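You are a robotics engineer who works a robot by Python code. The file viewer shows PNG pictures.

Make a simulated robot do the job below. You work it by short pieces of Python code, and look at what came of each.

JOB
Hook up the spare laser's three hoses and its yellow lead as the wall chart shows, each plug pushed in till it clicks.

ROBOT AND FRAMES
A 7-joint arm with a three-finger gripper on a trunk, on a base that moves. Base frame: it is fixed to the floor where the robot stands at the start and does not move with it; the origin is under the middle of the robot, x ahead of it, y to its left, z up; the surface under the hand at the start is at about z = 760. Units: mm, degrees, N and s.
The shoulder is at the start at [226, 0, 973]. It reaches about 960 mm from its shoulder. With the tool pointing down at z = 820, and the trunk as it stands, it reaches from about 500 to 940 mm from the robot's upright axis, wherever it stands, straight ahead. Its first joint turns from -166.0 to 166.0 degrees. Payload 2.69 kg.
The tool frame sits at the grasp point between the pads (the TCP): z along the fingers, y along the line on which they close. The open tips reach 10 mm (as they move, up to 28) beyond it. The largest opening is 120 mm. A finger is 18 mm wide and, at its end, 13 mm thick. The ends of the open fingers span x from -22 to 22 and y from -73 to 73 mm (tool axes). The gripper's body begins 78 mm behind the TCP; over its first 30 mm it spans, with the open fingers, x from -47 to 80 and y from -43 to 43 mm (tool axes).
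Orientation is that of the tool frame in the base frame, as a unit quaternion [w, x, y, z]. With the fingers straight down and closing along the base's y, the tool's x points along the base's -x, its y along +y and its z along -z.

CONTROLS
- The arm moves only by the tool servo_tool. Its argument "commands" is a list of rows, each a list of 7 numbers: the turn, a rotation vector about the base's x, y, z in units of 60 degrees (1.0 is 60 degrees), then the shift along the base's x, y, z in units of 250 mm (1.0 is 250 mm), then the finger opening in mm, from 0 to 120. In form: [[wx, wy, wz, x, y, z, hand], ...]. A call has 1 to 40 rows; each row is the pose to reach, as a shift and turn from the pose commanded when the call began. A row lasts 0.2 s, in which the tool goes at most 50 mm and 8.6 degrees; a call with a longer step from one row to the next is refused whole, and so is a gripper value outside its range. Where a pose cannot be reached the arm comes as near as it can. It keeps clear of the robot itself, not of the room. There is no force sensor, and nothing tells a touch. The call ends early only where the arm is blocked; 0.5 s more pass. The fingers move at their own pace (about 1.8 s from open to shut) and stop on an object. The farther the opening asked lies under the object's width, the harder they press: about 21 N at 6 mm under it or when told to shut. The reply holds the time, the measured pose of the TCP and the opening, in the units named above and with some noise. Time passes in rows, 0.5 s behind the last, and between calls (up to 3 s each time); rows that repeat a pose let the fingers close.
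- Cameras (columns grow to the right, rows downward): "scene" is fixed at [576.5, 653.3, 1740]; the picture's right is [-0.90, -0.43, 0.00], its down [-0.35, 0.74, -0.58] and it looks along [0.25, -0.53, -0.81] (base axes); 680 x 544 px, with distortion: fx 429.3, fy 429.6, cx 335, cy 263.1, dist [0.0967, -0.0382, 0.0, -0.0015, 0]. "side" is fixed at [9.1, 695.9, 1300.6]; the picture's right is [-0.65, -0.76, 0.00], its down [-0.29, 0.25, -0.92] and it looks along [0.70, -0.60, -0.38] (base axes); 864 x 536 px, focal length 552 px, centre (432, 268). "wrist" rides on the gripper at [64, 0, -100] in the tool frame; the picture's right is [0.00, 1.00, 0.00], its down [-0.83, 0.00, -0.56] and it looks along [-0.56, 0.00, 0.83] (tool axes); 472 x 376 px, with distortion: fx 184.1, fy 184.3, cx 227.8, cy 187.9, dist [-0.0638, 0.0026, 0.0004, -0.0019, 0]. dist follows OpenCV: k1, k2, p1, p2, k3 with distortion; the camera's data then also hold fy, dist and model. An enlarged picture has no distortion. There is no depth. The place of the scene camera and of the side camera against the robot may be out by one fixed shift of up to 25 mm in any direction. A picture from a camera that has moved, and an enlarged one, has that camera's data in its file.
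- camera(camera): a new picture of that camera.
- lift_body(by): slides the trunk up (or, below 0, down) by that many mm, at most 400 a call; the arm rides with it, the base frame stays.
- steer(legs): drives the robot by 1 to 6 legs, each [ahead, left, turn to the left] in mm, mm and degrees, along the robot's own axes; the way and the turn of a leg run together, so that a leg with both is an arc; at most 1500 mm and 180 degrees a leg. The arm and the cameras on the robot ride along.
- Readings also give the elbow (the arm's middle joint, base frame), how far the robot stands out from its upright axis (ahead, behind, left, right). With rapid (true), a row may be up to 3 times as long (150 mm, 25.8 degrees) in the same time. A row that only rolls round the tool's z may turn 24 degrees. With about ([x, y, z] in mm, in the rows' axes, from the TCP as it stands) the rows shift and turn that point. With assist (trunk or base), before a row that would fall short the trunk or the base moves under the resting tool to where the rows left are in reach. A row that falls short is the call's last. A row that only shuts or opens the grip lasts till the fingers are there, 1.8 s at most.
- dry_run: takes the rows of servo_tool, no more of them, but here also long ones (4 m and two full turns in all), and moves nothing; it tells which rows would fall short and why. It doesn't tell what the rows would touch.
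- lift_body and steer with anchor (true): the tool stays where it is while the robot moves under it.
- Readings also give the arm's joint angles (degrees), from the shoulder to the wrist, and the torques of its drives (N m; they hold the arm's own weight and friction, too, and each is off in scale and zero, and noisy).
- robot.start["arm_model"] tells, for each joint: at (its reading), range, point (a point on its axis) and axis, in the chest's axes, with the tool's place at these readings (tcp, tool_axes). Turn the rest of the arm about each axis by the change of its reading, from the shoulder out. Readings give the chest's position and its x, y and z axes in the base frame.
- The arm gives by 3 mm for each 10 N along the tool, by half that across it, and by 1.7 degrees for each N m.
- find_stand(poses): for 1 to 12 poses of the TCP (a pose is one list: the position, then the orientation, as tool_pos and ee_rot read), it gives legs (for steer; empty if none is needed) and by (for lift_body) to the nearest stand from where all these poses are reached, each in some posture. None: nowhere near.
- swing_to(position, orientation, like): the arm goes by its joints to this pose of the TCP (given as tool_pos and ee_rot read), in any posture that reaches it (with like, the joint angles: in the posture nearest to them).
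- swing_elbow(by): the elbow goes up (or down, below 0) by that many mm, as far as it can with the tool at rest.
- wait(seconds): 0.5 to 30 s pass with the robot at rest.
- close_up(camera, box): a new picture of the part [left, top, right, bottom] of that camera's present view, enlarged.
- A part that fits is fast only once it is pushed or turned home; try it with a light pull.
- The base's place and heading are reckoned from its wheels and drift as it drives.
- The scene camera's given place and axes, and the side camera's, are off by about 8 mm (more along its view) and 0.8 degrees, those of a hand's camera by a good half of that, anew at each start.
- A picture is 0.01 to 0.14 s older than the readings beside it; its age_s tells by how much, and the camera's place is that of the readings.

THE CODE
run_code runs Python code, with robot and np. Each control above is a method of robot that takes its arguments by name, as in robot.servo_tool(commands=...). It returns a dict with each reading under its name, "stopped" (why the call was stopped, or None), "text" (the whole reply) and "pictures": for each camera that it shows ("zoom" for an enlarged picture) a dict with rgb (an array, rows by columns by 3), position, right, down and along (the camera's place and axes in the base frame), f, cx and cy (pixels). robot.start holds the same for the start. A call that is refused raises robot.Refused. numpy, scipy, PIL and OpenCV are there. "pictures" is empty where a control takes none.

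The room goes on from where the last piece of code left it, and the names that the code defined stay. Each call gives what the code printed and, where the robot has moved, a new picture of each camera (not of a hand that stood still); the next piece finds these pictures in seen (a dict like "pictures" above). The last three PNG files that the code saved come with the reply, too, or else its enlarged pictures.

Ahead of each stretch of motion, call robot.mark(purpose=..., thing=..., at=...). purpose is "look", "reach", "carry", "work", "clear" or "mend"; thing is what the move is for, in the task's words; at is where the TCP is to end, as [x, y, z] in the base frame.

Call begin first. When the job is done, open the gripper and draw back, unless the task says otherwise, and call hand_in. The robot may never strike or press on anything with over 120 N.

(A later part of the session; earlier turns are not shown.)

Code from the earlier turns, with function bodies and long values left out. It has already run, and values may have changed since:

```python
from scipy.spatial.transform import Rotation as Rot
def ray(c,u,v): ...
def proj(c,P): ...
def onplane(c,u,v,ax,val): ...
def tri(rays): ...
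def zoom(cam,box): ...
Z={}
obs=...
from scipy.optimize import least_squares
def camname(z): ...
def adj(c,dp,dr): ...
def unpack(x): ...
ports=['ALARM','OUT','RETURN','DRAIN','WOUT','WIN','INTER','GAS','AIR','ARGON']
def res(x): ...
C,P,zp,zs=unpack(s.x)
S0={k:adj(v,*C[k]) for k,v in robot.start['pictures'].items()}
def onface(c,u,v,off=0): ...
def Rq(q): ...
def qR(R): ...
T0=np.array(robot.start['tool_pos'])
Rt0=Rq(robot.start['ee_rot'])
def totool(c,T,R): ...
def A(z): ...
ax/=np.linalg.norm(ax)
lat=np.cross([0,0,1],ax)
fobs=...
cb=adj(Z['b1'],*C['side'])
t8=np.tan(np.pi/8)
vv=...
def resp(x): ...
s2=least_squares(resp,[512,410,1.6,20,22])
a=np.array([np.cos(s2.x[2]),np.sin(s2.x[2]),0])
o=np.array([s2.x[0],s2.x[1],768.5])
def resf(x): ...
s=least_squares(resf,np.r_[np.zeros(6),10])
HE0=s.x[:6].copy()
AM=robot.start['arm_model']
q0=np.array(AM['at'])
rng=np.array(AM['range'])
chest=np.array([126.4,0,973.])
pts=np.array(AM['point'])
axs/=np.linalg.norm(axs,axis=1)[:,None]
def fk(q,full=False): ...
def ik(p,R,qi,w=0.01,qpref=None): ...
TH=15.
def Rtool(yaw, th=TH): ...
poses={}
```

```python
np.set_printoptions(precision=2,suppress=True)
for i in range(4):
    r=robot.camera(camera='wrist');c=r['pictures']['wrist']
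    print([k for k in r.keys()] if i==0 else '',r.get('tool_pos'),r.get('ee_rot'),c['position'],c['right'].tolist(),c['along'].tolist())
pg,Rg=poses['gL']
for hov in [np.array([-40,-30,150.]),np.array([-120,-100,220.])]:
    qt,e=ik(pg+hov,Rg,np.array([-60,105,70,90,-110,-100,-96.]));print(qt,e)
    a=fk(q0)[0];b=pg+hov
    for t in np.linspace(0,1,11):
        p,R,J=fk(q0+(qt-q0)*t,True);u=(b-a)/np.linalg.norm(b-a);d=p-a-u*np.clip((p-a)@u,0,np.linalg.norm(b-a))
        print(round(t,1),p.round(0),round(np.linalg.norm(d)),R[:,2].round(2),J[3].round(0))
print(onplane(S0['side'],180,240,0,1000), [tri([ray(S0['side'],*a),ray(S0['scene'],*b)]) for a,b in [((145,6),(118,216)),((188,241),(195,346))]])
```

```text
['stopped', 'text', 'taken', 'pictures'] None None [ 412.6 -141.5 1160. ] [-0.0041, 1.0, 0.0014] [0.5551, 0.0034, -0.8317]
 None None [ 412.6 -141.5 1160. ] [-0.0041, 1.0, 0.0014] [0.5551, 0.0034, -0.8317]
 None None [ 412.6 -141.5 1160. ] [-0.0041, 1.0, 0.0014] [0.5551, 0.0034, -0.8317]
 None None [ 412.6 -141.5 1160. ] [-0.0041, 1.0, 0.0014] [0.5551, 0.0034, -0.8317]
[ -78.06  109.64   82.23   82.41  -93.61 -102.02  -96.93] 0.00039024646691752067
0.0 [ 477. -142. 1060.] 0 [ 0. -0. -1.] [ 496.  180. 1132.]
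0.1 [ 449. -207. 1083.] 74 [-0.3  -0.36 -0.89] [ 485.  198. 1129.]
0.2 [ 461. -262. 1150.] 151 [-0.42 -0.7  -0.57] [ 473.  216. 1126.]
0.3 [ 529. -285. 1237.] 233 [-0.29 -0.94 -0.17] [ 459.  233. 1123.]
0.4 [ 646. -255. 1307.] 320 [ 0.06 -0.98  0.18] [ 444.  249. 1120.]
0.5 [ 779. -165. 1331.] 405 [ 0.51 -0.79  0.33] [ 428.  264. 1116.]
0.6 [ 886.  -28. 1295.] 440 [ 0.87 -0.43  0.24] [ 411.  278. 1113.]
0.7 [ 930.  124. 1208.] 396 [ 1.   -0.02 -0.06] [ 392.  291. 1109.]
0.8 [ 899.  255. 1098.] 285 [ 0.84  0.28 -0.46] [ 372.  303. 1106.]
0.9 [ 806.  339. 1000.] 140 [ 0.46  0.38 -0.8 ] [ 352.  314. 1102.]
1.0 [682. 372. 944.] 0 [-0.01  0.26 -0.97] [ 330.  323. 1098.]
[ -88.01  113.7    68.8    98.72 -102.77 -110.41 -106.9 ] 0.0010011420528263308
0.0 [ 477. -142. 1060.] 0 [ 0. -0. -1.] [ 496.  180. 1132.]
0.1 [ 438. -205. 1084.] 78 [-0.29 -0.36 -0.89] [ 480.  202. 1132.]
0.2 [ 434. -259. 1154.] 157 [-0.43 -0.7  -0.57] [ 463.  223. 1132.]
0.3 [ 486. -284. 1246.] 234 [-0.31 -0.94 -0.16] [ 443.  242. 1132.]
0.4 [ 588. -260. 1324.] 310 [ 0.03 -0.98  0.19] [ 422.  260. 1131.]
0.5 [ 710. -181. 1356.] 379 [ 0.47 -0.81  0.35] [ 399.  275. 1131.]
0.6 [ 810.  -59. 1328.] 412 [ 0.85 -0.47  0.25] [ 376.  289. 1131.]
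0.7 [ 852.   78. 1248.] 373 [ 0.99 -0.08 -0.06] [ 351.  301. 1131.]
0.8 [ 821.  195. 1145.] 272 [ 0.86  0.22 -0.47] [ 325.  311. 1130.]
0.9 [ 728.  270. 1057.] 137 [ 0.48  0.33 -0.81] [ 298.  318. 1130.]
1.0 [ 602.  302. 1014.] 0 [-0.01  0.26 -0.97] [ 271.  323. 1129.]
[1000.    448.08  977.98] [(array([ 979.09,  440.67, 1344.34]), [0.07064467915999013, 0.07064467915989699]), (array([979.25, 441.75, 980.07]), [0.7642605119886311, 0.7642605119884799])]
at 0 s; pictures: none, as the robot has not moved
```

```python
from scipy.optimize import minimize
hov=pg+np.array([-70,-45,190.]);qt,e=ik(hov,Rg,np.array([-80,108,72,90,-105,-105,-100.]));print(qt,e)
def dev(qa,qb,n=9):
    a=fk(qa)[0];b=fk(qb)[0];L=np.linalg.norm(b-a);u=(b-a)/L;ps=np.array([fk(qa+(qb-qa)*t)[0] for t in np.linspace(0,1,n)])
    d=ps-a-np.outer(np.clip((ps-a)@u,0,L),u)
    return np.linalg.norm(d,axis=1).max(),np.linalg.norm(np.diff(ps,axis=0),axis=1).sum(),ps
def cost(qm):
    d1,l1,p1=dev(q0,qm);d2,l2,p2=dev(qm,qt);ps=np.r_[p1,p2]
    c=l1+l2+1.0*(np.abs(qm-q0).sum()+np.abs(qt-qm).sum())+5*max(d1-150,0)+5*max(d2-150,0)+5*max(ps[:,0].max()-760,0)+5*max(min(1060,hov[2])-ps[:,2].min(),0)
    c+=20*max(20-abs(qm[5]),0)+5*max(1000-fk(qm,True)[2][3][2],0)+5*max(200-fk(qm,True)[2][3][0],0)
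    return c
best=[]
for j6 in(20,-20):
  for j5 in(30,-30,-90):
    x=(q0+qt)/2;x[5]=j6;x[4]=j5;x[3]=125
    s=minimize(cost,x,method='Powell',bounds=list(zip(rng[:,0]+6,rng[:,1]-6)),options=dict(maxfev=1200))
    best.append((s.fun,s.x));print(round(s.fun),s.x.round(0),fk(s.x)[0].round(0),dev(q0,s.x)[:2],dev(s.x,qt)[:2])
qm=min(best,key=lambda b:b[0])[1]
for qa,qb in((q0,qm),(qm,qt)):
    for t in np.linspace(0,1,6):
        p,R,J=fk(qa+(qb-qa)*t,True);print(p.round(0),R[:,2].round(2),J[3].round(0),J[5].round(0))
```

```text
[ -81.96  112.08   77.06   86.59  -96.63 -105.97  -98.35] 0.00027063960425748767
2074 [-100.   93.   76.   97.   -6.   20.   82.] [ 766.  335. 1138.] (np.float64(137.4709762635325), np.float64(665.0085452018185)) (np.float64(149.9794607268748), np.float64(426.2106377467294))
1728 [-101.  115.   76.  139.  -42.  -27.  -98.] [ 718.   75. 1018.] (np.float64(140.80153248557272), np.float64(627.6927393320175)) (np.float64(87.2458016403937), np.float64(366.84004241500304))
1758 [-100.  112.   71.  139.  -60.  -22.   82.] [ 702.   31. 1045.] (np.float64(147.13197332323082), np.float64(629.6537149481908)) (np.float64(86.89110423291065), np.float64(398.69195761219913))
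1739 [-98. 112.  77. 141. -23. -41.  82.] [ 729.   97. 1044.] (np.float64(149.9999833862705), np.float64(642.5140069367087)) (np.float64(86.72903079477177), np.float64(360.62006216106175))
1740 [-100.  117.   77.  141.  -46.  -25.  -98.] [706.  49. 998.] (np.float64(133.7937167261914), np.float64(612.7150344063888)) (np.float64(89.85660795522548), np.float64(387.01309181588294))
1756 [-100.  118.   77.  141.  -54.  -20.  -25.] [697.  28. 990.] (np.float64(130.26018603284754), np.float64(608.8039595863638)) (np.float64(91.35887665992382), np.float64(402.36711487130515))
[ 477. -142. 1060.] [ 0. -0. -1.] [ 496.  180. 1132.] [ 477. -142. 1295.]
[ 432. -190. 1048.] [-0.32 -0.37 -0.87] [ 453.  233. 1132.] [ 507. -104. 1253.]
[ 448. -235. 1083.] [-0.34 -0.77 -0.54] [ 399.  275. 1132.] [ 528.  -54. 1210.]
[ 547. -226. 1122.] [ 0.05 -0.98 -0.19] [ 337.  305. 1132.] [ 535.    5. 1166.]
[ 673. -116. 1107.] [ 0.63 -0.77 -0.07] [ 270.  322. 1132.] [ 525.   66. 1124.]
[ 718.   75. 1018.] [ 0.94 -0.2  -0.28] [ 200.  324. 1131.] [ 497.  123. 1083.]
[ 718.   75. 1018.] [ 0.94 -0.2  -0.28] [ 200.  324. 1131.] [ 497.  123. 1083.]
[ 756.  183. 1027.] [ 0.92  0.12 -0.36] [ 221.  327. 1128.] [ 539.  154. 1112.]
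[ 759.  273. 1020.] [ 0.78  0.36 -0.51] [ 242.  328. 1125.] [ 575.  188. 1140.]
[ 735.  333. 1002.] [ 0.54  0.47 -0.7 ] [ 264.  327. 1122.] [ 607.  223. 1167.]
[696. 359. 987.] [ 0.26  0.42 -0.87] [ 285.  326. 1119.] [ 633.  259. 1191.]
[652. 357. 984.] [-0.01  0.26 -0.97] [ 307.  323. 1116.] [ 655.  296. 1211.]
at 0 s; pictures: none, as the robot has not moved
```

```python
boxes=[((772,255,750),(985,565,1000)),((783,-345,750),(985,245,915)),((975,-900,0),(1100,900,2000)),((470,-1200,0),(985,600,765))]
def boxd(p):
    return min(np.linalg.norm(np.maximum(0,np.maximum(np.array(a)-p,p-np.array(b)))) for a,b in boxes)
hp=np.array([[0,73,15],[0,-73,15],[22,73,15],[-22,73,15],[95,0,-110],[-47,43,-78],[-47,-43,-78]])
def clear(qa,qb,n=9):
    m=1e9
    for t in np.linspace(0,1,n):
        p,R,J=fk(qa+(qb-qa)*t,True)
        m=min(m,min(boxd(p+R@h) for h in hp),boxd(J[5])-70,boxd(J[3])-70)
    return m
hov=pg+np.array([-95,-70,200.]);qt,e=ik(hov,Rg,np.array([-85,110,66,90,-108,-103,-100.]));print(qt,e)
def cost(x):
    qm=np.r_[x,-10]
    d1,l1,p1=dev(q0,qm);d2,l2,p2=dev(qm,qt)
    c=l1+l2+1.0*(np.abs(qm-q0).sum()+np.abs(qt-qm).sum())+5*max(d1-160,0)+5*max(d2-160,0)
    c+=8*max(75-clear(qm,qt,7),0)
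    c+=5*max(min(1060,p1[-1,2])-25-p1[:,2].min(),0)+5*max(min(hov[2],p1[-1,2])-25-p2[:,2].min(),0)
    c+=20*max(22-abs(qm[5]),0)
    return c
s=minimize(cost,[-101,115,70,136,-42,-27],method='Nelder-Mead',bounds=list(zip(rng[:6,0]+7,rng[:6,1]-7)),options=dict(maxfev=700))
qm=np.r_[s.x,-10];print(s.fun,qm,dev(q0,qm)[:2],dev(qm,qt)[:2],clear(q0,qm),clear(qm,qt,15))
for qa,qb in((q0,qm),(qm,qt)):
    for t in np.linspace(0,1,6):
        p,R,J=fk(qa+(qb-qa)*t,True);print(p.round(0),R[:,2].round(2),J[3].round(0),J[5].round(0))
```

```text
[ -85.79  113.74   74.46   93.31 -100.23 -106.52 -102.35] 0.000349181453449193
1775.1781951551384 [-138.34  116.99   74.28  140.    -53.85  -21.99  -10.  ] (np.float64(159.77986597364057), np.float64(716.3586839167522)) (np.float64(82.94610885022443), np.float64(194.93780265673394)) 141.04090525643844 67.96348496781036
[ 477. -142. 1060.] [ 0. -0. -1.] [ 496.  180. 1132.] [ 477. -142. 1295.]
[ 444. -160. 1050.] [-0.3  -0.39 -0.87] [ 420.  259. 1135.] [ 515.  -68. 1255.]
[ 480. -174. 1090.] [-0.2  -0.83 -0.53] [ 321.  308. 1138.] [ 527.   21. 1214.]
[ 588. -103. 1131.] [ 0.35 -0.92 -0.18] [ 212.  320. 1140.] [ 507.  114. 1172.]
[ 663.   93. 1112.] [ 0.9  -0.43 -0.08] [ 105.  295. 1143.] [ 452.  195. 1131.]
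[ 581.  321. 1014.] [ 0.89  0.3  -0.33] [  13.  236. 1145.] [ 370.  250. 1092.]
[ 581.  321. 1014.] [ 0.89  0.3  -0.33] [  13.  236. 1145.] [ 370.  250. 1092.]
[ 603.  380. 1021.] [ 0.78  0.46 -0.43] [  58.  272. 1141.] [ 419.  272. 1121.]
[ 618.  410. 1014.] [ 0.63  0.53 -0.57] [ 110.  300. 1138.] [ 471.  285. 1149.]
[ 627.  409. 1002.] [ 0.44  0.51 -0.74] [ 166.  318. 1134.] [ 524.  288. 1175.]
[631. 380. 992.] [ 0.23  0.41 -0.88] [ 225.  326. 1130.] [ 577.  284. 1200.]
[627. 332. 994.] [-0.01  0.26 -0.97] [ 284.  322. 1127.] [ 630.  271. 1221.]
at 0 s; pictures: none, as the robot has not moved
```

```python
def cost2(x):
    qm=np.r_[x,-10];el=fk(qm,True)[2][3]
    return cost(x)+6*max(200-el[0],0)
res_=[]
for x in ([-100,115,66,136,-42,-27],[-100,110,55,138,-70,-22],[-98,105,62,138,-25,-35]):
    s=minimize(cost2,x,method='Nelder-Mead',bounds=list(zip(rng[:6,0]+7,rng[:6,1]-7)),options=dict(maxfev=500));res_.append((s.fun,s.x))
    qm=np.r_[s.x,-10];print(s.fun,qm,dev(q0,qm)[:2],dev(qm,qt)[:2],clear(q0,qm),clear(qm,qt,15))
qm=np.r_[min(res_,key=lambda b:b[0])[1],-10]
for qa,qb in((q0,qm),(qm,qt)):
    for t in np.linspace(0,1,6):
        p,R,J=fk(qa+(qb-qa)*t,True);print(p.round(0),R[:,2].round(2),J[3].round(0),J[5].round(0))
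```

```text
2082.137468919143 [-100.71  116.99   67.53  140.     -4.83  -46.25  -10.  ] (np.float64(159.76598475523343), np.float64(614.0710712267074)) (np.float64(117.08746221356878), np.float64(436.0203493203088)) 191.69004584193996 31.70635006847497
2117.57389998962 [-98.82 117.    62.56 139.94 -33.38 -34.88 -10.  ] (np.float64(160.08269744074283), np.float64(608.0082348179278)) (np.float64(102.97566642987998), np.float64(428.80302007245115)) 159.92787153693237 24.187725328050828
2084.302573711067 [-100.65  116.99   65.64  140.    -13.27  -43.69  -10.  ] (np.float64(160.07090194967878), np.float64(617.26035490431)) (np.float64(110.43866660182717), np.float64(423.98147660313293)) 192.44173040855006 30.343360484454873
[ 477. -142. 1060.] [ 0. -0. -1.] [ 496.  180. 1132.] [ 477. -142. 1295.]
[ 458. -207. 1053.] [-0.17 -0.44 -0.88] [ 451.  232. 1136.] [ 498. -104. 1261.]
[ 490. -251. 1092.] [-0.09 -0.82 -0.57] [ 396.  273. 1139.] [ 512.  -59. 1226.]
[ 579. -231. 1150.] [ 0.27 -0.95 -0.17] [ 334.  301. 1142.] [ 516.   -8. 1191.]
[ 679. -113. 1188.] [ 0.73 -0.67  0.14] [ 268.  315. 1145.] [ 507.   44. 1155.]
[ 712.   87. 1182.] [ 0.97 -0.03  0.26] [ 200.  315. 1148.] [ 485.   94. 1122.]
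[ 712.   87. 1182.] [ 0.97 -0.03  0.26] [ 200.  315. 1148.] [ 485.   94. 1122.]
[ 741.  206. 1174.] [0.93 0.35 0.11] [ 216.  319. 1144.] [ 521.  124. 1147.]
[ 737.  301. 1131.] [ 0.78  0.61 -0.17] [ 233.  321. 1140.] [ 554.  158. 1171.]
[ 710.  353. 1071.] [ 0.54  0.67 -0.51] [ 250.  322. 1135.] [ 584.  194. 1191.]
[ 669.  359. 1019.] [ 0.26  0.54 -0.8 ] [ 267.  323. 1131.] [ 609.  232. 1208.]
[627. 332. 994.] [-0.01  0.26 -0.97] [ 284.  322. 1127.] [ 630.  271. 1221.]
at 0 s; pictures: none, as the robot has not moved
```

```python
hov=pg+np.array([-115,-70,205.]);qt,e=ik(hov,Rg,np.array([-88,113,72,96,-102,-106,-102.]));print(qt,e,clear(qm,qt,15),dev(qm,qt)[:2])
pm,Rm=fk(qm)
robot.mark(purpose='reach',thing="green hose's left plug",at=pg.round(0).tolist())
def show(r):
    print(r['stopped'],'t',r['time_s'],'pos',r['tool_pos'],'rot',r['ee_rot'],'open',r['opening'],'\n q',r['joint angles'],'elbow',r['elbow'],'chest',r['chest position'],'base',r['robot x, y, heading'],'\n tq',r['joint torques'])
r=robot.swing_to(position=pm.tolist(),orientation=qR(Rm),like=qm.tolist());show(r)
qn=np.array(r['joint angles'])
if r['stopped'] is None and qn[5]<0 and clear(qn,qt,15)>35:
    r=robot.swing_to(position=hov.tolist(),orientation=qR(Rg),like=qt.tolist());show(r);print(r['text'])
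```

```text
[ -89.06  113.91   72.56   96.23 -101.33 -106.99 -102.53] 4.033919653416974e-05 43.45647661996459 (np.float64(117.98279680041293), np.float64(439.0432397750103))
Traceback (most recent call last):
  File "code17", line 7, in <module>
    r=robot.swing_to(position=pm.tolist(),orientation=qR(Rm),like=qm.tolist());show(r)
Refused: it found no way there; nothing moved
at 0 s; pictures: scene, wrist, side
```

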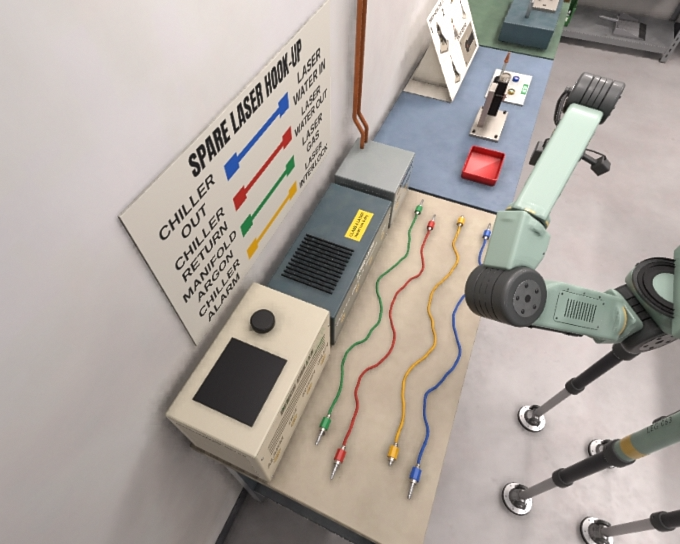

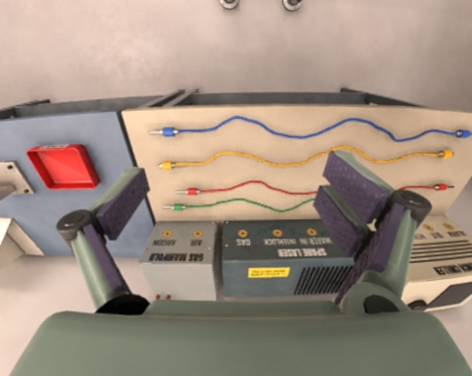

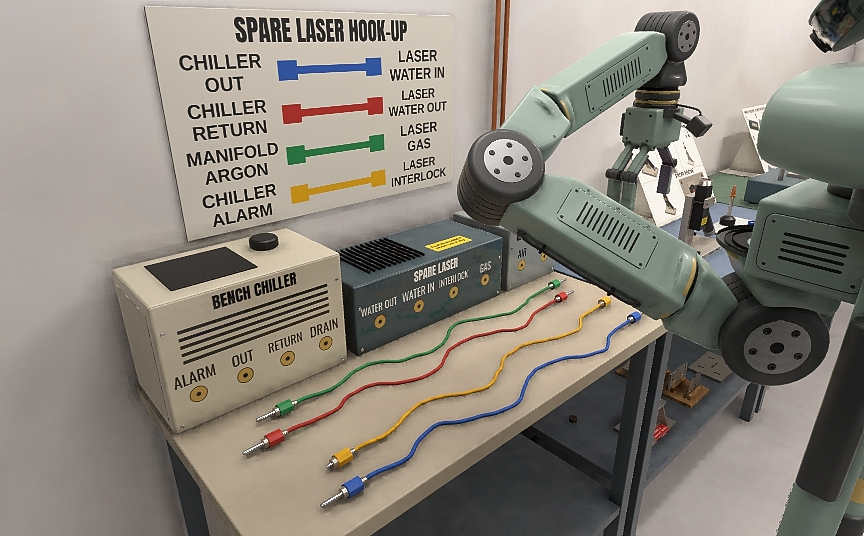

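```python
hov=np.array([555,300,1010.]);qt,e=ik(hov,Rg,np.array([-92,112,62,100,-110,-104,-108.]));print(qt,e)
try:
    r=robot.swing_to(position=hov.tolist(),orientation=qR(Rg),like=qt.tolist());show(r);print(r['text'])
except robot.Refused as ex: print('refused',ex)
```

```text
[ -96.65  114.46   66.08  106.62 -106.39 -108.63 -107.4 ] 0.00026053390408594984
refused it found no way there; nothing moved
at 0 s; pictures: scene, wrist, side
```

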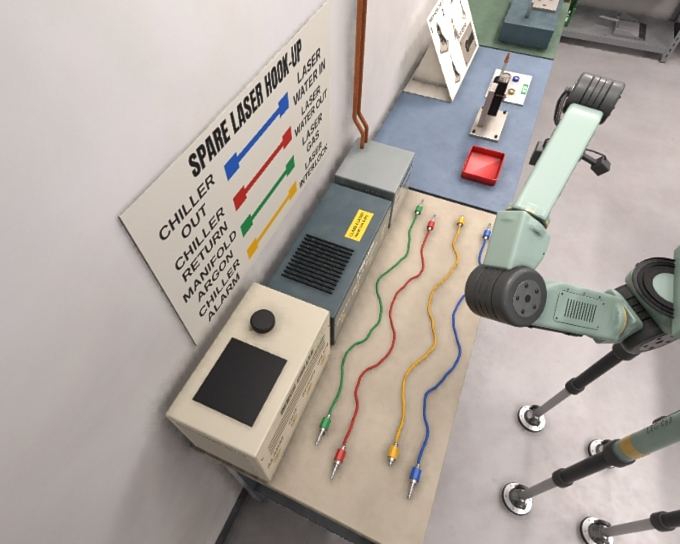

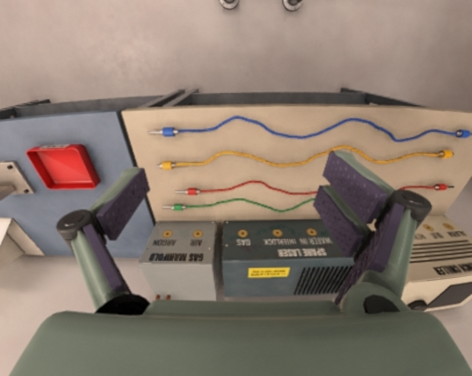

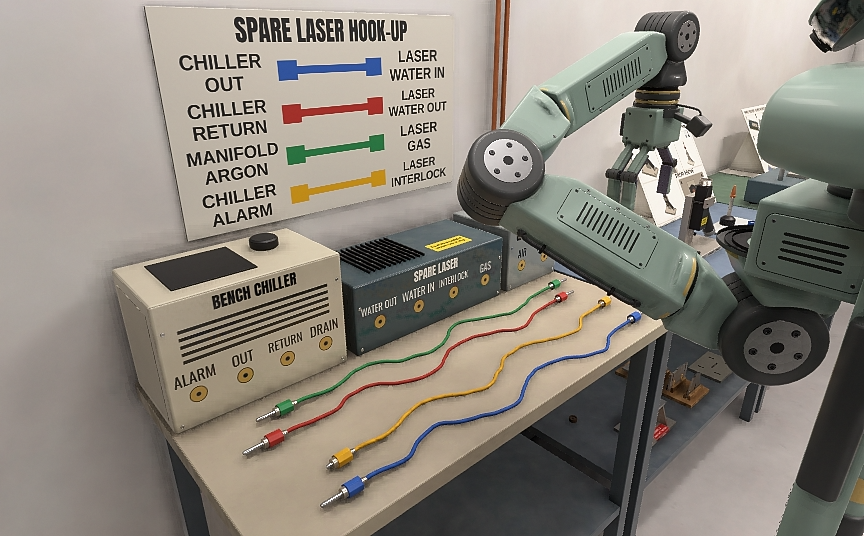

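```python
CMD=[np.array([477.,-142,1060.1]),Rq([0,0,1,0])]
def rows_of(ps,g=120,cmd=None):
    p0,R0_=CMD if cmd is None else cmd
    out=[]
    for i,w in enumerate(ps):
        p,R=w[0],w[1]
        out.append(list(np.degrees(Rot.from_matrix(R@R0_.T).as_rotvec())/60)+list((np.array(p)-p0)/250)+[float(w[2]) if len(w)>2 else g])
    return [[float(v) for v in r] for r in out]
def up(k,d=(0,0,100)): return (poses[k][0]+np.array(d),poses[k][1])
for seq in ([up('gL'),poses['gL'],up('gL'),up('GAS',(-60,0,20)),poses['GAS']],[up('gR'),poses['gR']],[up('rL'),poses['rL'],up('RETURN',(-60,0,20)),poses['RETURN']],[up('yL'),poses['yL'],up('ALARM',(-60,0,20)),poses['ALARM']]):
    try:
        r=robot.dry_run(commands=rows_of(seq));print({k:v for k,v in r.items() if k not in('pictures',)})
    except robot.Refused as ex:print('refused',ex)
```

```text
{'stopped': None, 'text': 'every row is in reach', 'every row is in reach': ''}
{'stopped': None, 'text': 'would fall short: row 1, 2 (row 1: joint 7 at its end (1 is at the shoulder); short by 70.0 mm and 18.0 degrees; another posture of the arm reaches the last pose; with assist the robot looks for a place from which the rows are in reach)', 'would fall short': 'row 1, 2 (row 1: joint 7 at its end (1 is at the shoulder); short by 70.0 mm and 18.0 degrees; another posture of the arm reaches the last pose; with assist the robot looks for a place from which the rows are in reach)'}
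{'stopped': None, 'text': 'would fall short: row 3, 4 (row 3: joint 7 at its end (1 is at the shoulder); short by 3.0 mm and 3.0 degrees; another posture of the arm reaches the last pose; with assist the robot looks for a place from which the rows are in reach)', 'would fall short': 'row 3, 4 (row 3: joint 7 at its end (1 is at the shoulder); short by 3.0 mm and 3.0 degrees; another posture of the arm reaches the last pose; with assist the robot looks for a place from which the rows are in reach)'}
{'stopped': None, 'text': 'would fall short: row 3, 4 (row 3: joint 7 at its end (1 is at the shoulder); short by 39.0 mm and 19.0 degrees; another posture of the arm reaches the last pose; with assist the robot looks for a place from which the rows are in reach)', 'would fall short': 'row 3, 4 (row 3: joint 7 at its end (1 is at the shoulder); short by 39.0 mm and 19.0 degrees; another posture of the arm reaches the last pose; with assist the robot looks for a place from which the rows are in reach)'}
at 0 s; pictures: scene, wrist, side
```

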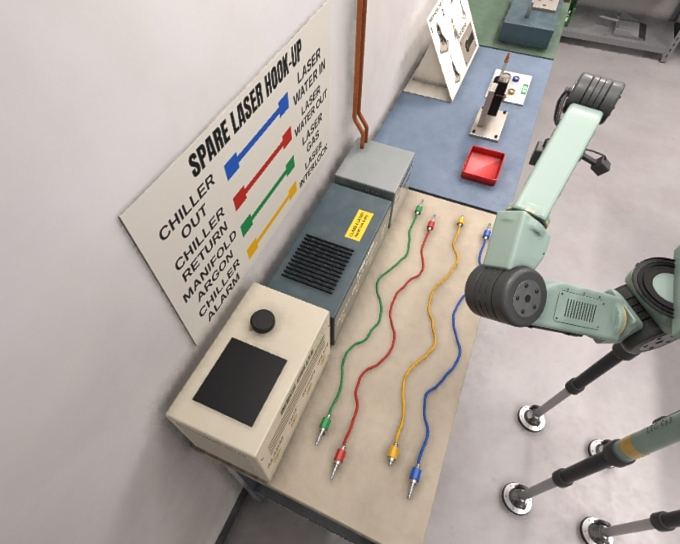

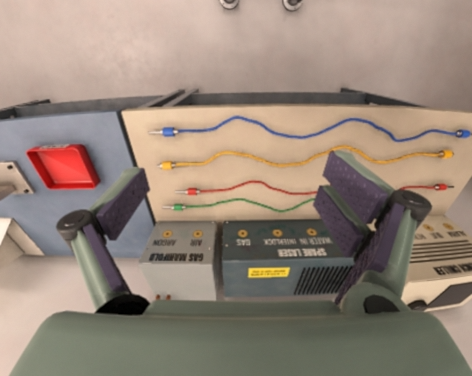

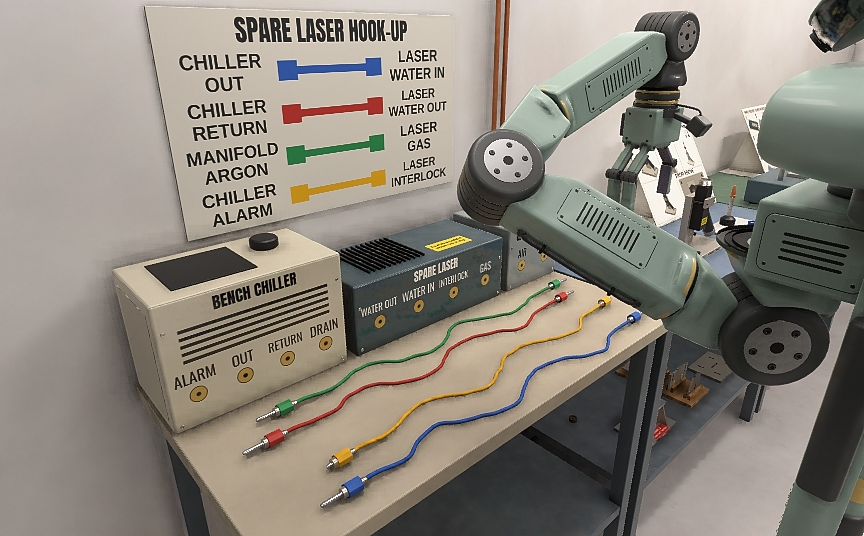

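```python
from scipy.interpolate import PchipInterpolator, CubicSpline
def jpath(qs,n):
    qs=np.array(qs);d=np.r_[0,np.cumsum(np.abs(np.diff(qs,axis=0)).max(1))]
    f=PchipInterpolator(d,qs);return [f(t) for t in np.linspace(0,d[-1],n+1)[1:]]
hov=pg+np.array([-115,-70,205.]);qt,e=ik(hov,Rg,np.array([-88,113,72,96,-102,-106,-102.]))
def test(qs,n=34):
    ps=[fk(q) for q in jpath(qs,n)]
    tail=[(np.array([620,100,950.]),Rtool(0)),up('gR'),poses['gR'],up('ALARM',(-120,-100,40)),poses['ALARM']]
    try: return robot.dry_run(commands=rows_of(ps+tail))['text']
    except robot.Refused as ex: return 'refused '+str(ex)
for qs in ([q0,[-85,112,62,132,0,30,20],[-92,112,64,132,-5,-30,10],qt],
           [q0,[-80,110,60,128,-40,30,0],[-88,110,62,128,-45,-30,-10],qt],
           [q0,[-80,110,60,128,30,30,60],[-88,110,62,128,25,-30,50],qt],
           [q0,[-80,110,60,128,-80,30,-20],[-88,110,62,128,-85,-30,-30],qt]):
    print(test(qs))
```

```text
would fall short: row 16 (row 16: joint 2, 6 at its end (1 is at the shoulder); short by 26.0 mm and 225.0 degrees; another posture of the arm reaches the last pose; with assist the robot looks for a place from which the rows are in reach)
would fall short: row 13, 28, 29, 30, 31, 32, 33, 34, 35, 36, 37, 38 (row 13: joint 2, 6 at its end (1 is at the shoulder); short by 27.0 mm and 249.0 degrees; another posture of the arm reaches the last pose; with assist the robot looks for a place from which the rows are in reach)
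would fall short: row 19, 21, 22, 23, 24, 25, 26, 27, 28, 29, 30, 31 (row 19: the arm would meet the robot's body; short by 28.0 mm and 315.0 degrees; another posture of the arm reaches the last pose; with assist the robot looks for a place from which the rows are in reach)
would fall short: row 13, 21 (row 13: joint 6 at its end (1 is at the shoulder); short by 25.0 mm and 261.0 degrees; another posture of the arm reaches the last pose; with assist the robot looks for a place from which the rows are in reach)
at 0 s; pictures: scene, wrist, side
```

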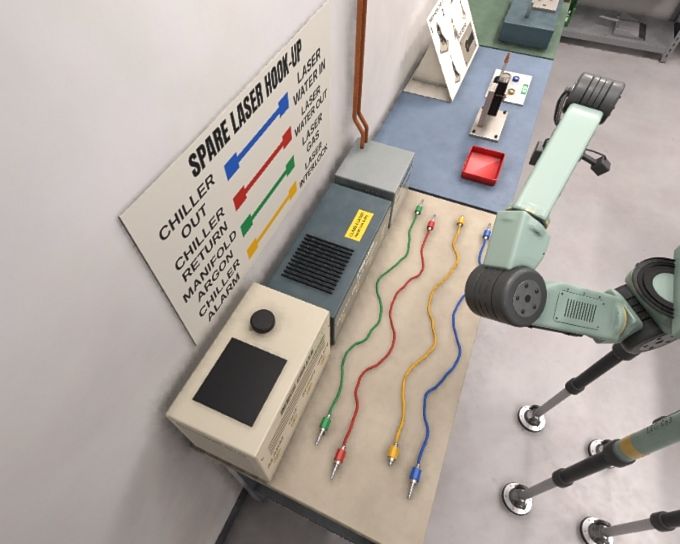

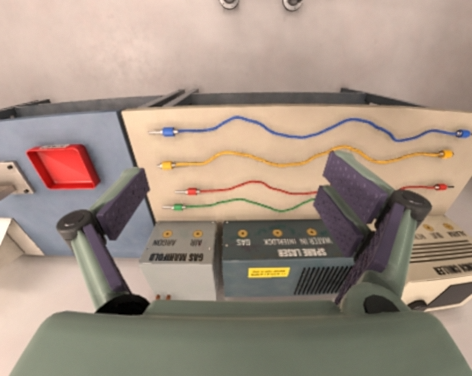

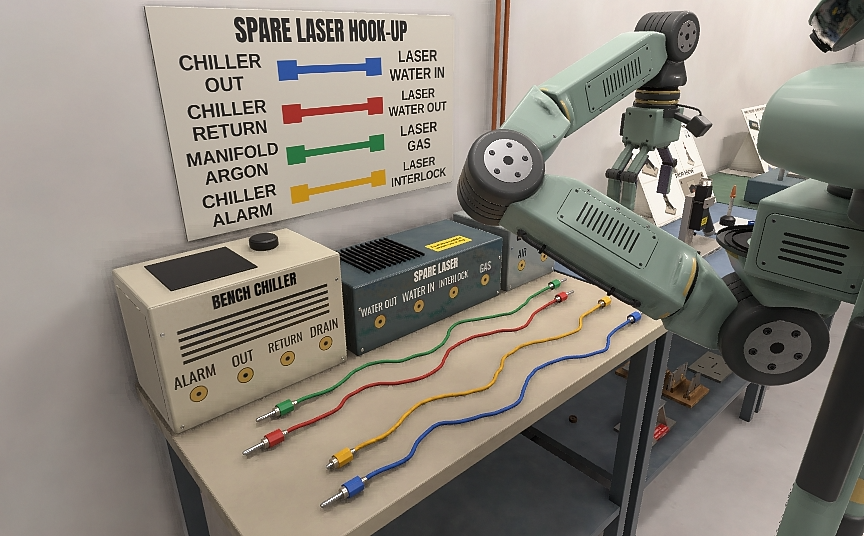

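```python
def rows_of(ps,g=120,cmd=None):
    p0,R0_=CMD if cmd is None else cmd
    out=[];prev=np.zeros(3)
    for i,w in enumerate(ps):
        p,R=w[0],w[1]
        v=np.degrees(Rot.from_matrix(R@R0_.T).as_rotvec());n=np.linalg.norm(v)
        if n>1e-6:
            v=min([v,v*(n-360)/n,v*(n+360)/n],key=lambda c:np.linalg.norm(c-prev))
        prev=v
        out.append(list(v/60)+list((np.array(p)-p0)/250)+[float(w[2]) if len(w)>2 else g])
    return [[float(v) for v in r] for r in out]
def stats(qs,n=40):
    Q=[np.array(qs[0])]+jpath(qs,n);F=[fk(q,True) for q in Q]
    L=sum(np.linalg.norm(F[i+1][0]-F[i][0]) for i in range(n));A_=sum(np.degrees(Rot.from_matrix(F[i+1][1]@F[i][1].T).magnitude()) for i in range(n))
    cl=min(min(min(boxd(p+R@h) for h in hp),boxd(J[5])-70,boxd(J[3])-70) for p,R,J in F)
    return round(L),round(A_),round(cl),np.array([f[0] for f in F]).min(0).round(0),np.array([f[0] for f in F]).max(0).round(0)
cands=[[q0,[-85,112,62,132,0,30,20],[-92,112,64,132,-5,-30,10],qt],
       [q0,[-80,110,60,128,-40,30,0],[-88,110,62,128,-45,-30,-10],qt],
       [q0,[-80,110,60,128,-80,30,-20],[-88,110,62,128,-85,-30,-30],qt],
       [q0,[-85,112,62,132,-20,30,20],[-95,112,66,132,-35,-30,-10],qt],
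       [q0,[-75,112,58,128,-10,30,10],[-90,112,64,130,-35,-30,-25],qt]]
for qs in cands: print(stats(qs),test(qs))
```

```text
(1057, 422, 46, array([ 431., -187.,  999.]), array([ 755.,  365., 1233.])) would fall short: row 35 (row 35: the arm would meet the robot's body; short by 190.0 mm and 216.0 degrees; another posture of the arm reaches the last pose; with assist the robot looks for a place from which the rows are in reach)
(1163, 425, 24, array([ 361., -203.,  999.]), array([ 774.,  332., 1233.])) would fall short: row 35 (row 35: the arm would meet the robot's body; short by 190.0 mm and 215.0 degrees; another posture of the arm reaches the last pose; with assist the robot looks for a place from which the rows are in reach)
(1312, 425, 45, array([ 306., -168.,  995.]), array([ 736.,  332., 1330.])) would fall short: row 35 (row 35: the arm would meet the robot's body; short by 190.0 mm and 215.0 degrees; another posture of the arm reaches the last pose; with assist the robot looks for a place from which the rows are in reach)
(1028, 418, 25, array([ 398., -200.,  998.]), array([ 756.,  343., 1171.])) would fall short: row 35 (row 35: the arm would meet the robot's body; short by 190.0 mm and 215.0 degrees; another posture of the arm reaches the last pose; with assist the robot looks for a place from which the rows are in reach)
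(1070, 416, 20, array([ 414., -235.,  999.]), array([ 772.,  332., 1208.])) would fall short: row 35 (row 35: the arm would meet the robot's body; short by 190.0 mm and 215.0 degrees; another posture of the arm reaches the last pose; with assist the robot looks for a place from which the rows are in reach)
at 0 s; pictures: scene, wrist, side
```

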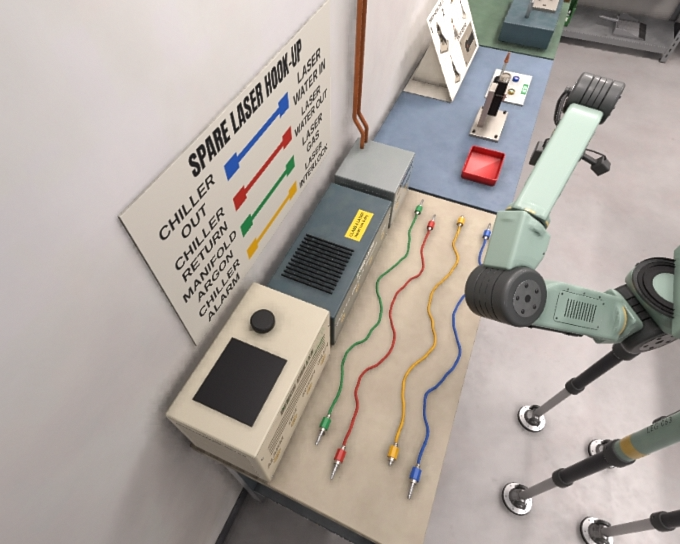

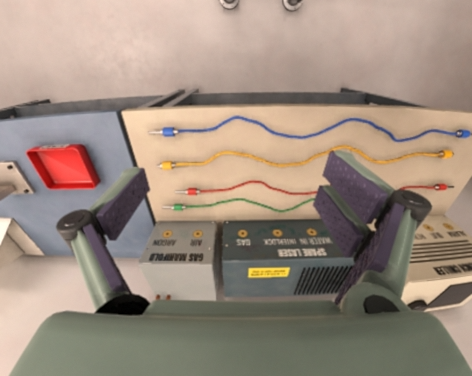

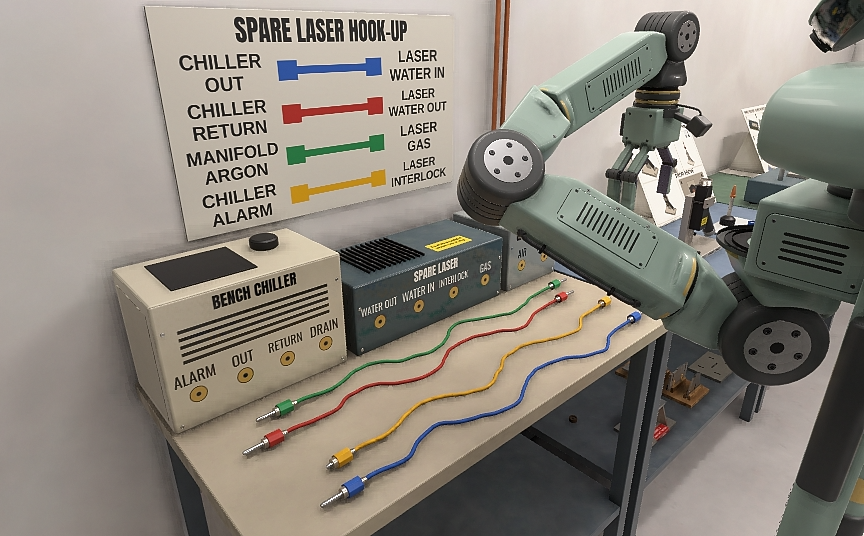

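```python
cw=robot.start['pictures']['wrist']
def camR(c):
    M=np.stack([c['right'],c['down'],c['along']],1);U,_,V=np.linalg.svd(M);return U@V
RCT=Rt0.T@camR(cw);PCT=Rt0.T@(cw['position']-T0)
def toolof(c):
    R=camR(c)@RCT.T;return np.array(c['position'])-R@PCT,R
def adjw(c,he,pn=None):
    T,R=toolof(c);c=adj(c,R@he[:3],R@he[3:6])
    if pn is not None:c=adj(c,pn[:3],pn[3:])
    return c
# general bundle: OB entries (name, camera kind, camera data, u, v, sigma, pose id)
def strip(c): return {k:v for k,v in c.items() if k!='rgb'}
OB=[(n,camname(z),strip(Z[z]),u,v,1.0 if n in ports else 2.0,0) for n,z,u,v in obs]
CAL={}
def pinproj(c,p):
    d=p-c['position'];x=d@c['right'];y=d@c['down'];z=d@c['along']
    return np.array([c['f']*x/z+c['cx'],c.get('fy',c['f'])*y/z+c['cy']])
def bundle(verbose=True):
    nm=sorted({o[0] for o in OB});ids=sorted({o[6] for o in OB if o[1]=='wrist'})
    n0=23+6*len(ids)
    def un(x): return {n:x[n0+3*i:n0+3+3*i] for i,n in enumerate(nm)},{k:x[23+6*i:29+6*i] for i,k in enumerate(ids)}
    def f(x):
        Pp,pn=un(x);r=[];cache={}
        for n,k,c,u,v,sg,pid in OB:
            if id(c) not in cache:
                cache[id(c)]=adjw(c,x[15:21],pn[pid]) if k=='wrist' else adj(c,x[:3]+(x[3:6] if k=='side' else x[9:12]),x[6:9] if k=='side' else x[12:15])
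            r+=list((pinproj(cache[id(c)],Pp[n])-[u,v])/sg)
        r+=list(x[:3]/14)+list(x[3:6]/5)+list(x[6:9]/.5)+list(x[9:12]/5)+list(x[12:15]/.5)+list((x[15:18]-HE0[:3])/[1.2,.6,1.2])+list((x[18:21]-HE0[3:])/.35)
        for k in ids:r+=list(pn[k][:3]/.5)+list(pn[k][3:]/.12)
        for n in nm:
            if n in ports:r.append((Pp[n][2]-x[22])/.3)
            elif n[0] in 'gryb' and len(n)==3:r.append((Pp[n][2]-x[21])/1.)
        r.append((x[21]-769)/3)
        return np.array(r)
    x=np.zeros(n0+3*len(nm));x[15:21]=HE0;x[21]=769;x[22]=814
    for i,n in enumerate(nm):x[n0+3*i:n0+3+3*i]=P[n]
    s=least_squares(f,x);x=s.x;Pp,pn=un(x);P.update(Pp)
    CAL.update(side=(x[:3]+x[3:6],x[6:9]),scene=(x[:3]+x[9:12],x[12:15]),he=x[15:21],zp=x[21],zs=x[22],pn=pn)
    if verbose:
        print('cost',s.cost,{k:v for k,v in CAL.items() if k!='pn'})
        rr=s.fun[:2*len(OB)].reshape(-1,2);print([(o[0],o[1],o[6],r.round(1).tolist()) for o,r in zip(OB,rr) if np.abs(r).max()>2])
def cal(c,kind): return adjw(c,CAL['he']) if kind=='wrist' else adj(c,*CAL[kind])
from collections import defaultdict
_c={};OB=[(o[0],o[1],_c.setdefault(z[1],o[2]),*o[3:]) for o,z in zip(OB,obs)]
bundle()
for n in sorted(P):print(n,P[n].round(1))
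```

```text
cost 8.689838093151053 {'side': (array([19.9 , -7.62, -3.42]), array([0.24, 0.01, 0.16])), 'scene': (array([13.26, -8.61,  0.26]), array([-0.33,  0.2 ,  0.08])), 'he': array([ 0.69, -5.07,  2.48,  0.55, -0.13, -0.14]), 'zp': np.float64(767.0897078333015), 'zs': np.float64(812.4083183368712)}
[]
AIR [ 795.5 -228.3  812.5]
ALARM [772.9 512.7 812.4]
ARGON [ 798.2 -312.8  812.4]
DRAIN [779.7 295.1 812.4]
GAS [ 792.3 -105.9  812.4]
INTER [789.3 -11.3 812.3]
OUT [775.4 440.2 812.4]
RETURN [777.6 367.7 812.4]
WIN [786.4  83.4 812.3]
WOUT [783.5 178.2 812.4]
bLj [511.7 394.1 767.3]
bLt [509.4 460.4 767. ]
bRj [ 529.5 -255.5  767.2]
bRt [ 531.5 -319.2  767. ]
gLj [720.8 385.6 767.1]
gLt [717.9 451.5 766.9]
gRj [ 739.1 -263.8  766.9]
gRt [ 740.9 -327.3  767.1]
rLj [664.2 430.3 767.1]
rLt [661.5 495.6 767.1]
rRj [ 686.4 -219.6  766.8]
rRt [ 688.2 -283.7  767.2]
yLj [566.8 376.3 767.4]
yLt [563.6 421.4 766.9]
yRj [ 610.1 -272.4  766.8]
yRt [ 613.1 -315.   767.2]
at 0 s; pictures: none, as the robot has not moved
```

```python
from scipy.spatial.transform import Slerp
from scipy.ndimage import gaussian_filter1d
def retime(dense,vmax=42.,wmax=7.8,ein=2,eout=3):
    # dense: list of (p,R,g) from the present pose on; gives rows' poses with eased ends
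    p=np.array([d[0] for d in dense]);Rs=Rot.from_matrix(np.array([d[1] for d in dense]));g=np.array([d[2] for d in dense],float)
    dl=np.linalg.norm(np.diff(p,axis=0),axis=1);da=np.degrees((Rs[1:]*Rs[:-1].inv()).magnitude())
    s=np.r_[0,np.cumsum(np.maximum(np.maximum(dl/vmax,da/wmax),1e-7))]
    for n in range(1,200):
        w=np.ones(n)
        for i in range(n): w[i]=min(1,(i+1)/(ein+1),(n-i)/(eout+1))
        if w.sum()>=s[-1]:break
    t=np.clip(np.cumsum(w)/w.sum()*s[-1],0,s[-1]);sl=Slerp(s,Rs)
    return [(np.array([np.interp(a,s,p[:,k]) for k in range(3)]),sl(a).as_matrix(),float(np.interp(a,s,g))) for a in t]
GRIP=[120.]
def dense_of(way,n=200,smooth=0.06):
    way=[(CMD[0],CMD[1],GRIP[0])]+[(np.array(w[0],float),w[1],w[2] if len(w)>2 else None) for w in way]
    g=[];
    for w in way:g.append(w[2] if w[2] is not None else g[-1])
    p=np.array([w[0] for w in way]);Rs=Rot.from_matrix(np.array([w[1] for w in way]))
    d=np.r_[0,np.cumsum(np.maximum(np.linalg.norm(np.diff(p,axis=0),axis=1),1e-3)**.8+1.0*np.degrees((Rs[1:]*Rs[:-1].inv()).magnitude())**.8)]
    t=np.linspace(0,d[-1],n);pp=PchipInterpolator(d,p)(t) if len(way)>2 else np.array([np.interp(t,d,p[:,k]) for k in range(3)]).T
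    rv=(Rs*Rs[len(way)//2].inv()).as_rotvec()
    rr=PchipInterpolator(d,rv)(t) if len(way)>2 else np.array([np.interp(t,d,rv[:,k]) for k in range(3)]).T
    RR=(Rot.from_rotvec(rr)*Rs[len(way)//2]).as_matrix()
    return list(zip(pp,RR,np.interp(t,d,g)))
LAST={}
def run(ps,dry=True,verbose=True):
    for i in range(0,len(ps),40):
        part=ps[i:i+40];rows=rows_of(part)
        if dry:
            t=robot.dry_run(commands=rows)['text']
            if 'every row' not in t: print('DRY:',t);return None
        r=robot.servo_tool(commands=rows);LAST['r']=r
        CMD[0],CMD[1]=np.array(part[-1][0]),part[-1][1];GRIP[0]=part[-1][2]
        if r['stopped']: print('STOPPED',r['text']);return r
    if verbose:
        show(r);print(' err',(np.array(r['tool_pos'])-CMD[0]).round(1),np.degrees(Rot.from_matrix(Rq(r['ee_rot'])@CMD[1].T).as_rotvec()).round(2))
    return r
def go(way,**k):
    dry=k.pop('dry',True);return run(retime(dense_of(way),**k),dry=dry)
ZT=26.5 # tip beyond TCP when shut on a plug (to be checked)
def grasp_pose(B,yaw,back=5.,h=-1.5):
    a=np.array([np.cos(np.radians(yaw)),np.sin(np.radians(yaw)),0]);R=Rtool(yaw)
    return np.array(B)-a*back+[0,0,h]-R[:,2]*ZT,R
def plugB(k):
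    d=P[k+'t']-P[k+'j'];d[2]=0;d/=np.linalg.norm(d);return P[k+'j']+d*21,np.degrees(np.arctan2(d[1],d[0]))
pg,Rg=grasp_pose(*plugB('gL'));print(pg)
look=pg+[-22,-10,75]
ql,e=ik(look,Rg,np.array([-76,100,90,82,-85,-95,-96.]));print(ql,e)
qs=[q0,[-85,112,62,132,0,30,20],[-94,112,64,132,-10,-30,0],qt,ql]
Q=[q0]+jpath(qs,300)
den=[]
e0=CMD[0]-fk(q0)[0];E0=Rot.from_matrix(CMD[1]@fk(q0)[1].T).as_rotvec()
for i,q in enumerate(Q):
    p,R=fk(q);w=max(0,1-i/60);den.append((p+e0*w,Rot.from_rotvec(E0*w).as_matrix()@R,120-84*min(1,i/150)))
ps=retime(den,wmax=8.3);print(len(ps))
for i in range(0,len(ps),3):print(i,ps[i][0].round(0),ps[i][1][:,2].round(2),round(min(boxd(ps[i][0]+ps[i][1]@(h*[1,.62,1])) for h in hp)))
print(robot.dry_run(commands=rows_of(ps[1::2]+[ps[-1]]))['text'])
```

```text
[720.43 394.73 791.19]
[-76.64 102.92  86.66  82.63 -87.51 -97.15 -97.87] 0.00012065995142969642
58
0 [ 474. -142. 1057.] [-0.02 -0.01 -1.  ] 276
3 [ 452. -143. 1038.] [-0.2  -0.15 -0.97] 250
6 [ 437. -154. 1032.] [-0.32 -0.35 -0.88] 247
9 [ 437. -169. 1039.] [-0.36 -0.56 -0.75] 261
12 [ 458. -183. 1057.] [-0.28 -0.76 -0.59] 273
15 [ 500. -188. 1082.] [-0.1  -0.91 -0.41] 282
18 [ 562. -174. 1115.] [ 0.18 -0.96 -0.23] 251
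21 [ 635. -132. 1155.] [ 0.49 -0.87 -0.05] 237
24 [ 696.  -56. 1193.] [ 0.77 -0.63  0.12] 248
27 [ 731.   31. 1216.] [ 0.92 -0.3   0.24] 216
30 [ 747.  103. 1212.] [ 0.98 -0.01  0.22] 203
33 [ 753.  166. 1190.] [0.97 0.22 0.11] 181
36 [ 747.  220. 1155.] [ 0.91  0.41 -0.07] 133
39 [ 729.  263. 1113.] [ 0.8   0.54 -0.28] 90
42 [ 702.  292. 1070.] [ 0.63  0.59 -0.5 ] 63
45 [ 666.  307. 1032.] [ 0.43  0.57 -0.7 ] 68
48 [ 629.  310. 1007.] [ 0.2   0.46 -0.87] 98
51 [605. 322. 998.] [ 0.    0.28 -0.96] 122
54 [668. 371. 919.] [-0.01  0.24 -0.97] 59
57 [698. 385. 866.] [-0.01  0.26 -0.97] 29
every row is in reach
at 0 s; pictures: scene, wrist, side
```

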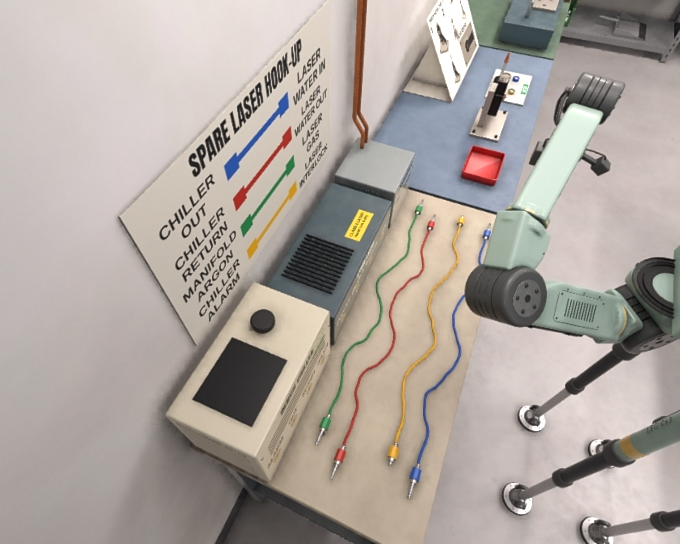

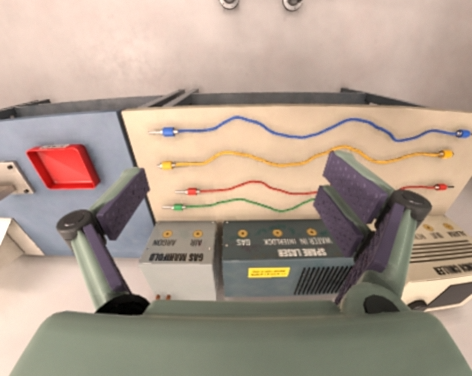

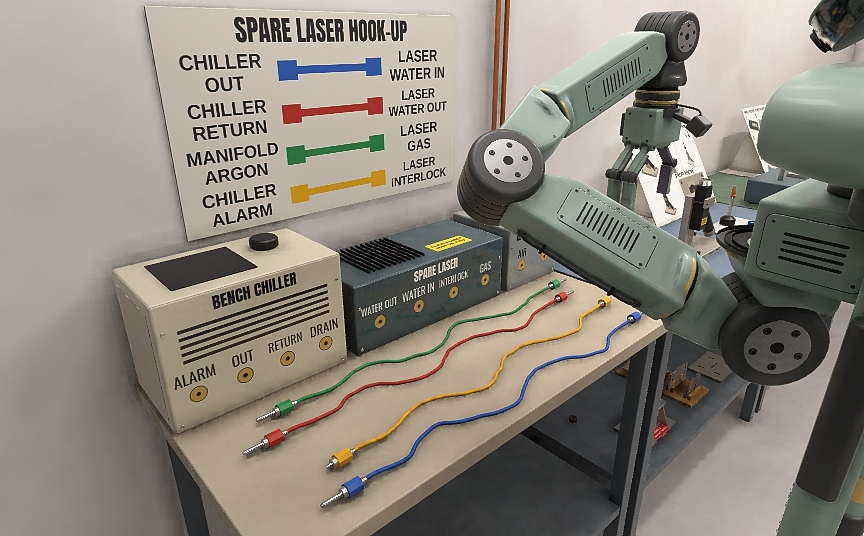

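```python
qt,e=ik(np.array([665,338,1000.]),Rot.from_euler('y',-6,degrees=True).as_matrix()@Rg,np.array([-84,111,74,92,-92,-100,-96.]));print(qt)
qs=[q0,[-82,112,62,131,0,30,20],[-92,112,65,131,-10,-30,0],qt,ql]
Q=[q0]+jpath(qs,300);den=[]
for i,q in enumerate(Q):
    p,R=fk(q);w=max(0,1-i/60);den.append((p+e0*w,Rot.from_rotvec(E0*w).as_matrix()@R,120-84*min(1,i/150)))
ps=retime(den,wmax=8.2);print(len(ps))
cl=[round(min(boxd(p+R@(h*[1,.62,1])) for h in hp)) for p,R,g in ps];print(cl[30:])
t=robot.dry_run(commands=rows_of(ps[1::2]+[ps[-1]]))['text'];print(t)
if 'every row' in t and min(cl)>20:
    robot.mark(purpose='reach',thing="green hose's left plug",at=pg.round(0).tolist())
    r=run(ps[:36])
    if r and not r['stopped'] and r['joint angles'][5]<0:
        r=run(ps[36:]);print(r['text'])
```

```text
[ -82.59  111.87   73.4    89.32  -96.3  -103.4  -102.32]
58
[194, 190, 187, 185, 175, 160, 146, 132, 120, 108, 97, 87, 77, 67, 58, 50, 45, 44, 46, 51, 58, 63, 60, 48, 39, 34, 30, 29]
every row is in reach
None t 8.4 pos [768.7, 197.3, 1177.9] rot [0.57, 0.224, 0.66, 0.435] open 36.4 
 q [-82.0, 94.7, 58.7, 125.2, -30.4, -68.8, -10.8] elbow [305.8, 350.4, 1021.6] chest [126.4, 0.7, 975.6] base [1.4, -1.3, -0.1] 
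 tq [0.85, 13.8, -9.29, -2.55, 1.43, 0.61, -0.02]
 err [ 0.6 -0.6 -0.2] [0.01 0.15 0.06]
None t 13.2 pos [698.6, 384.8, 867.1] rot [-0.093, 0.716, -0.686, -0.093] open 36.4 
 q [-76.7, 101.2, 84.7, 82.9, -85.5, -98.8, -97.9] elbow [338.2, 336.7, 1044.5] chest [126.2, 0.6, 971.9] base [1.4, -1.3, -0.1] 
 tq [0.09, 19.91, -10.2, -1.36, 0.4, 0.06, 0.06]
 err [0.2 0.1 0.9] [ 0.12 -0.31 -0.12]
time_s: 13.2
tool_pos: [698.6, 384.8, 867.1]
ee_rot: [-0.093, 0.716, -0.686, -0.093]
opening: 36.4
joint angles: [-76.7, 101.2, 84.7, 82.9, -85.5, -98.8, -97.9]
joint torques: [0.09, 19.91, -10.2, -1.36, 0.4, 0.06, 0.06]
elbow: [338.2, 336.7, 1044.5]
joints allow a turn about the tool's z of: [270.0, -70.0]
trunk travel left (down, up): [-550.0, 63.0]
robot x, y, heading: [1.4, -1.3, -0.1]
stands out: [742.0, 306.0, 412.0, 306.0]
chest position: [126.2, 0.6, 971.9]
chest axes: [[1.0, 0.0, -0.0001], [0.0, 1.0, 0.0], [0.0001, 0.0, 1.0]]
at 13 s; pictures: scene, wrist, side
```

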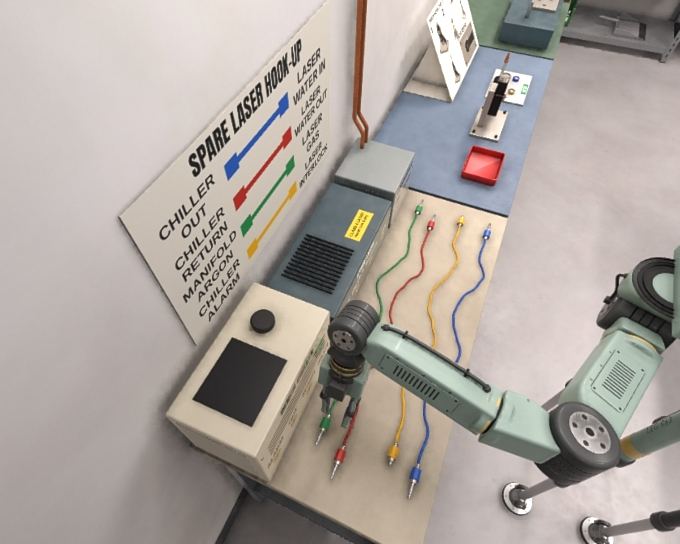

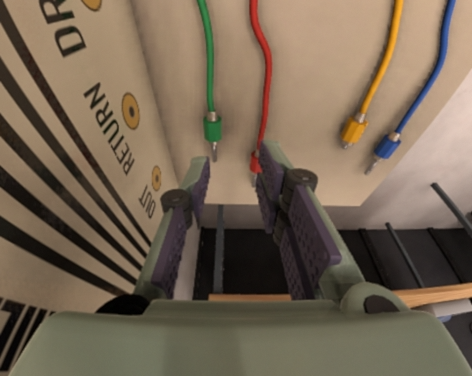

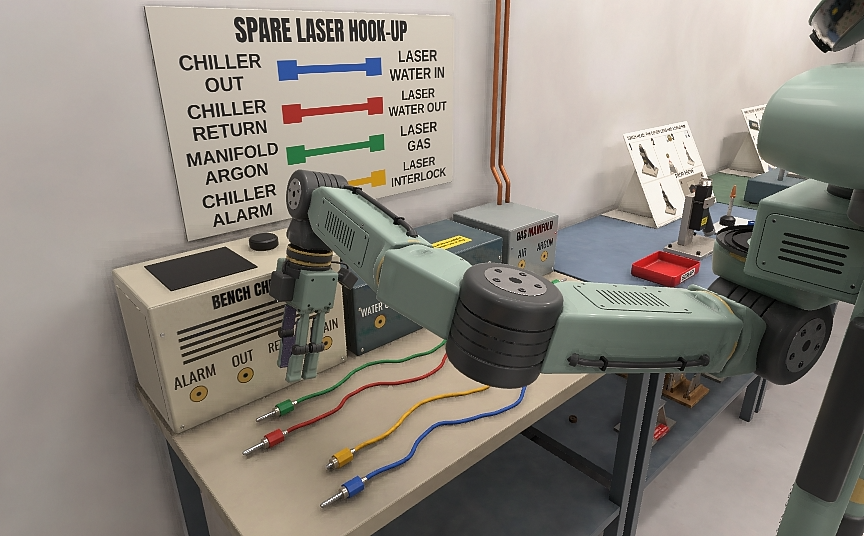

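```python
Z['w_g1']=zoom('wrist',[170,100,290,196])
Z['w_g2']=zoom('wrist',[60,60,230,196])
Z['s_g3']=zoom('side',[230,325,390,425])
```

```text
at 13 s; pictures: 058_zoom.png, 059_zoom.png, 060_zoom.png
```

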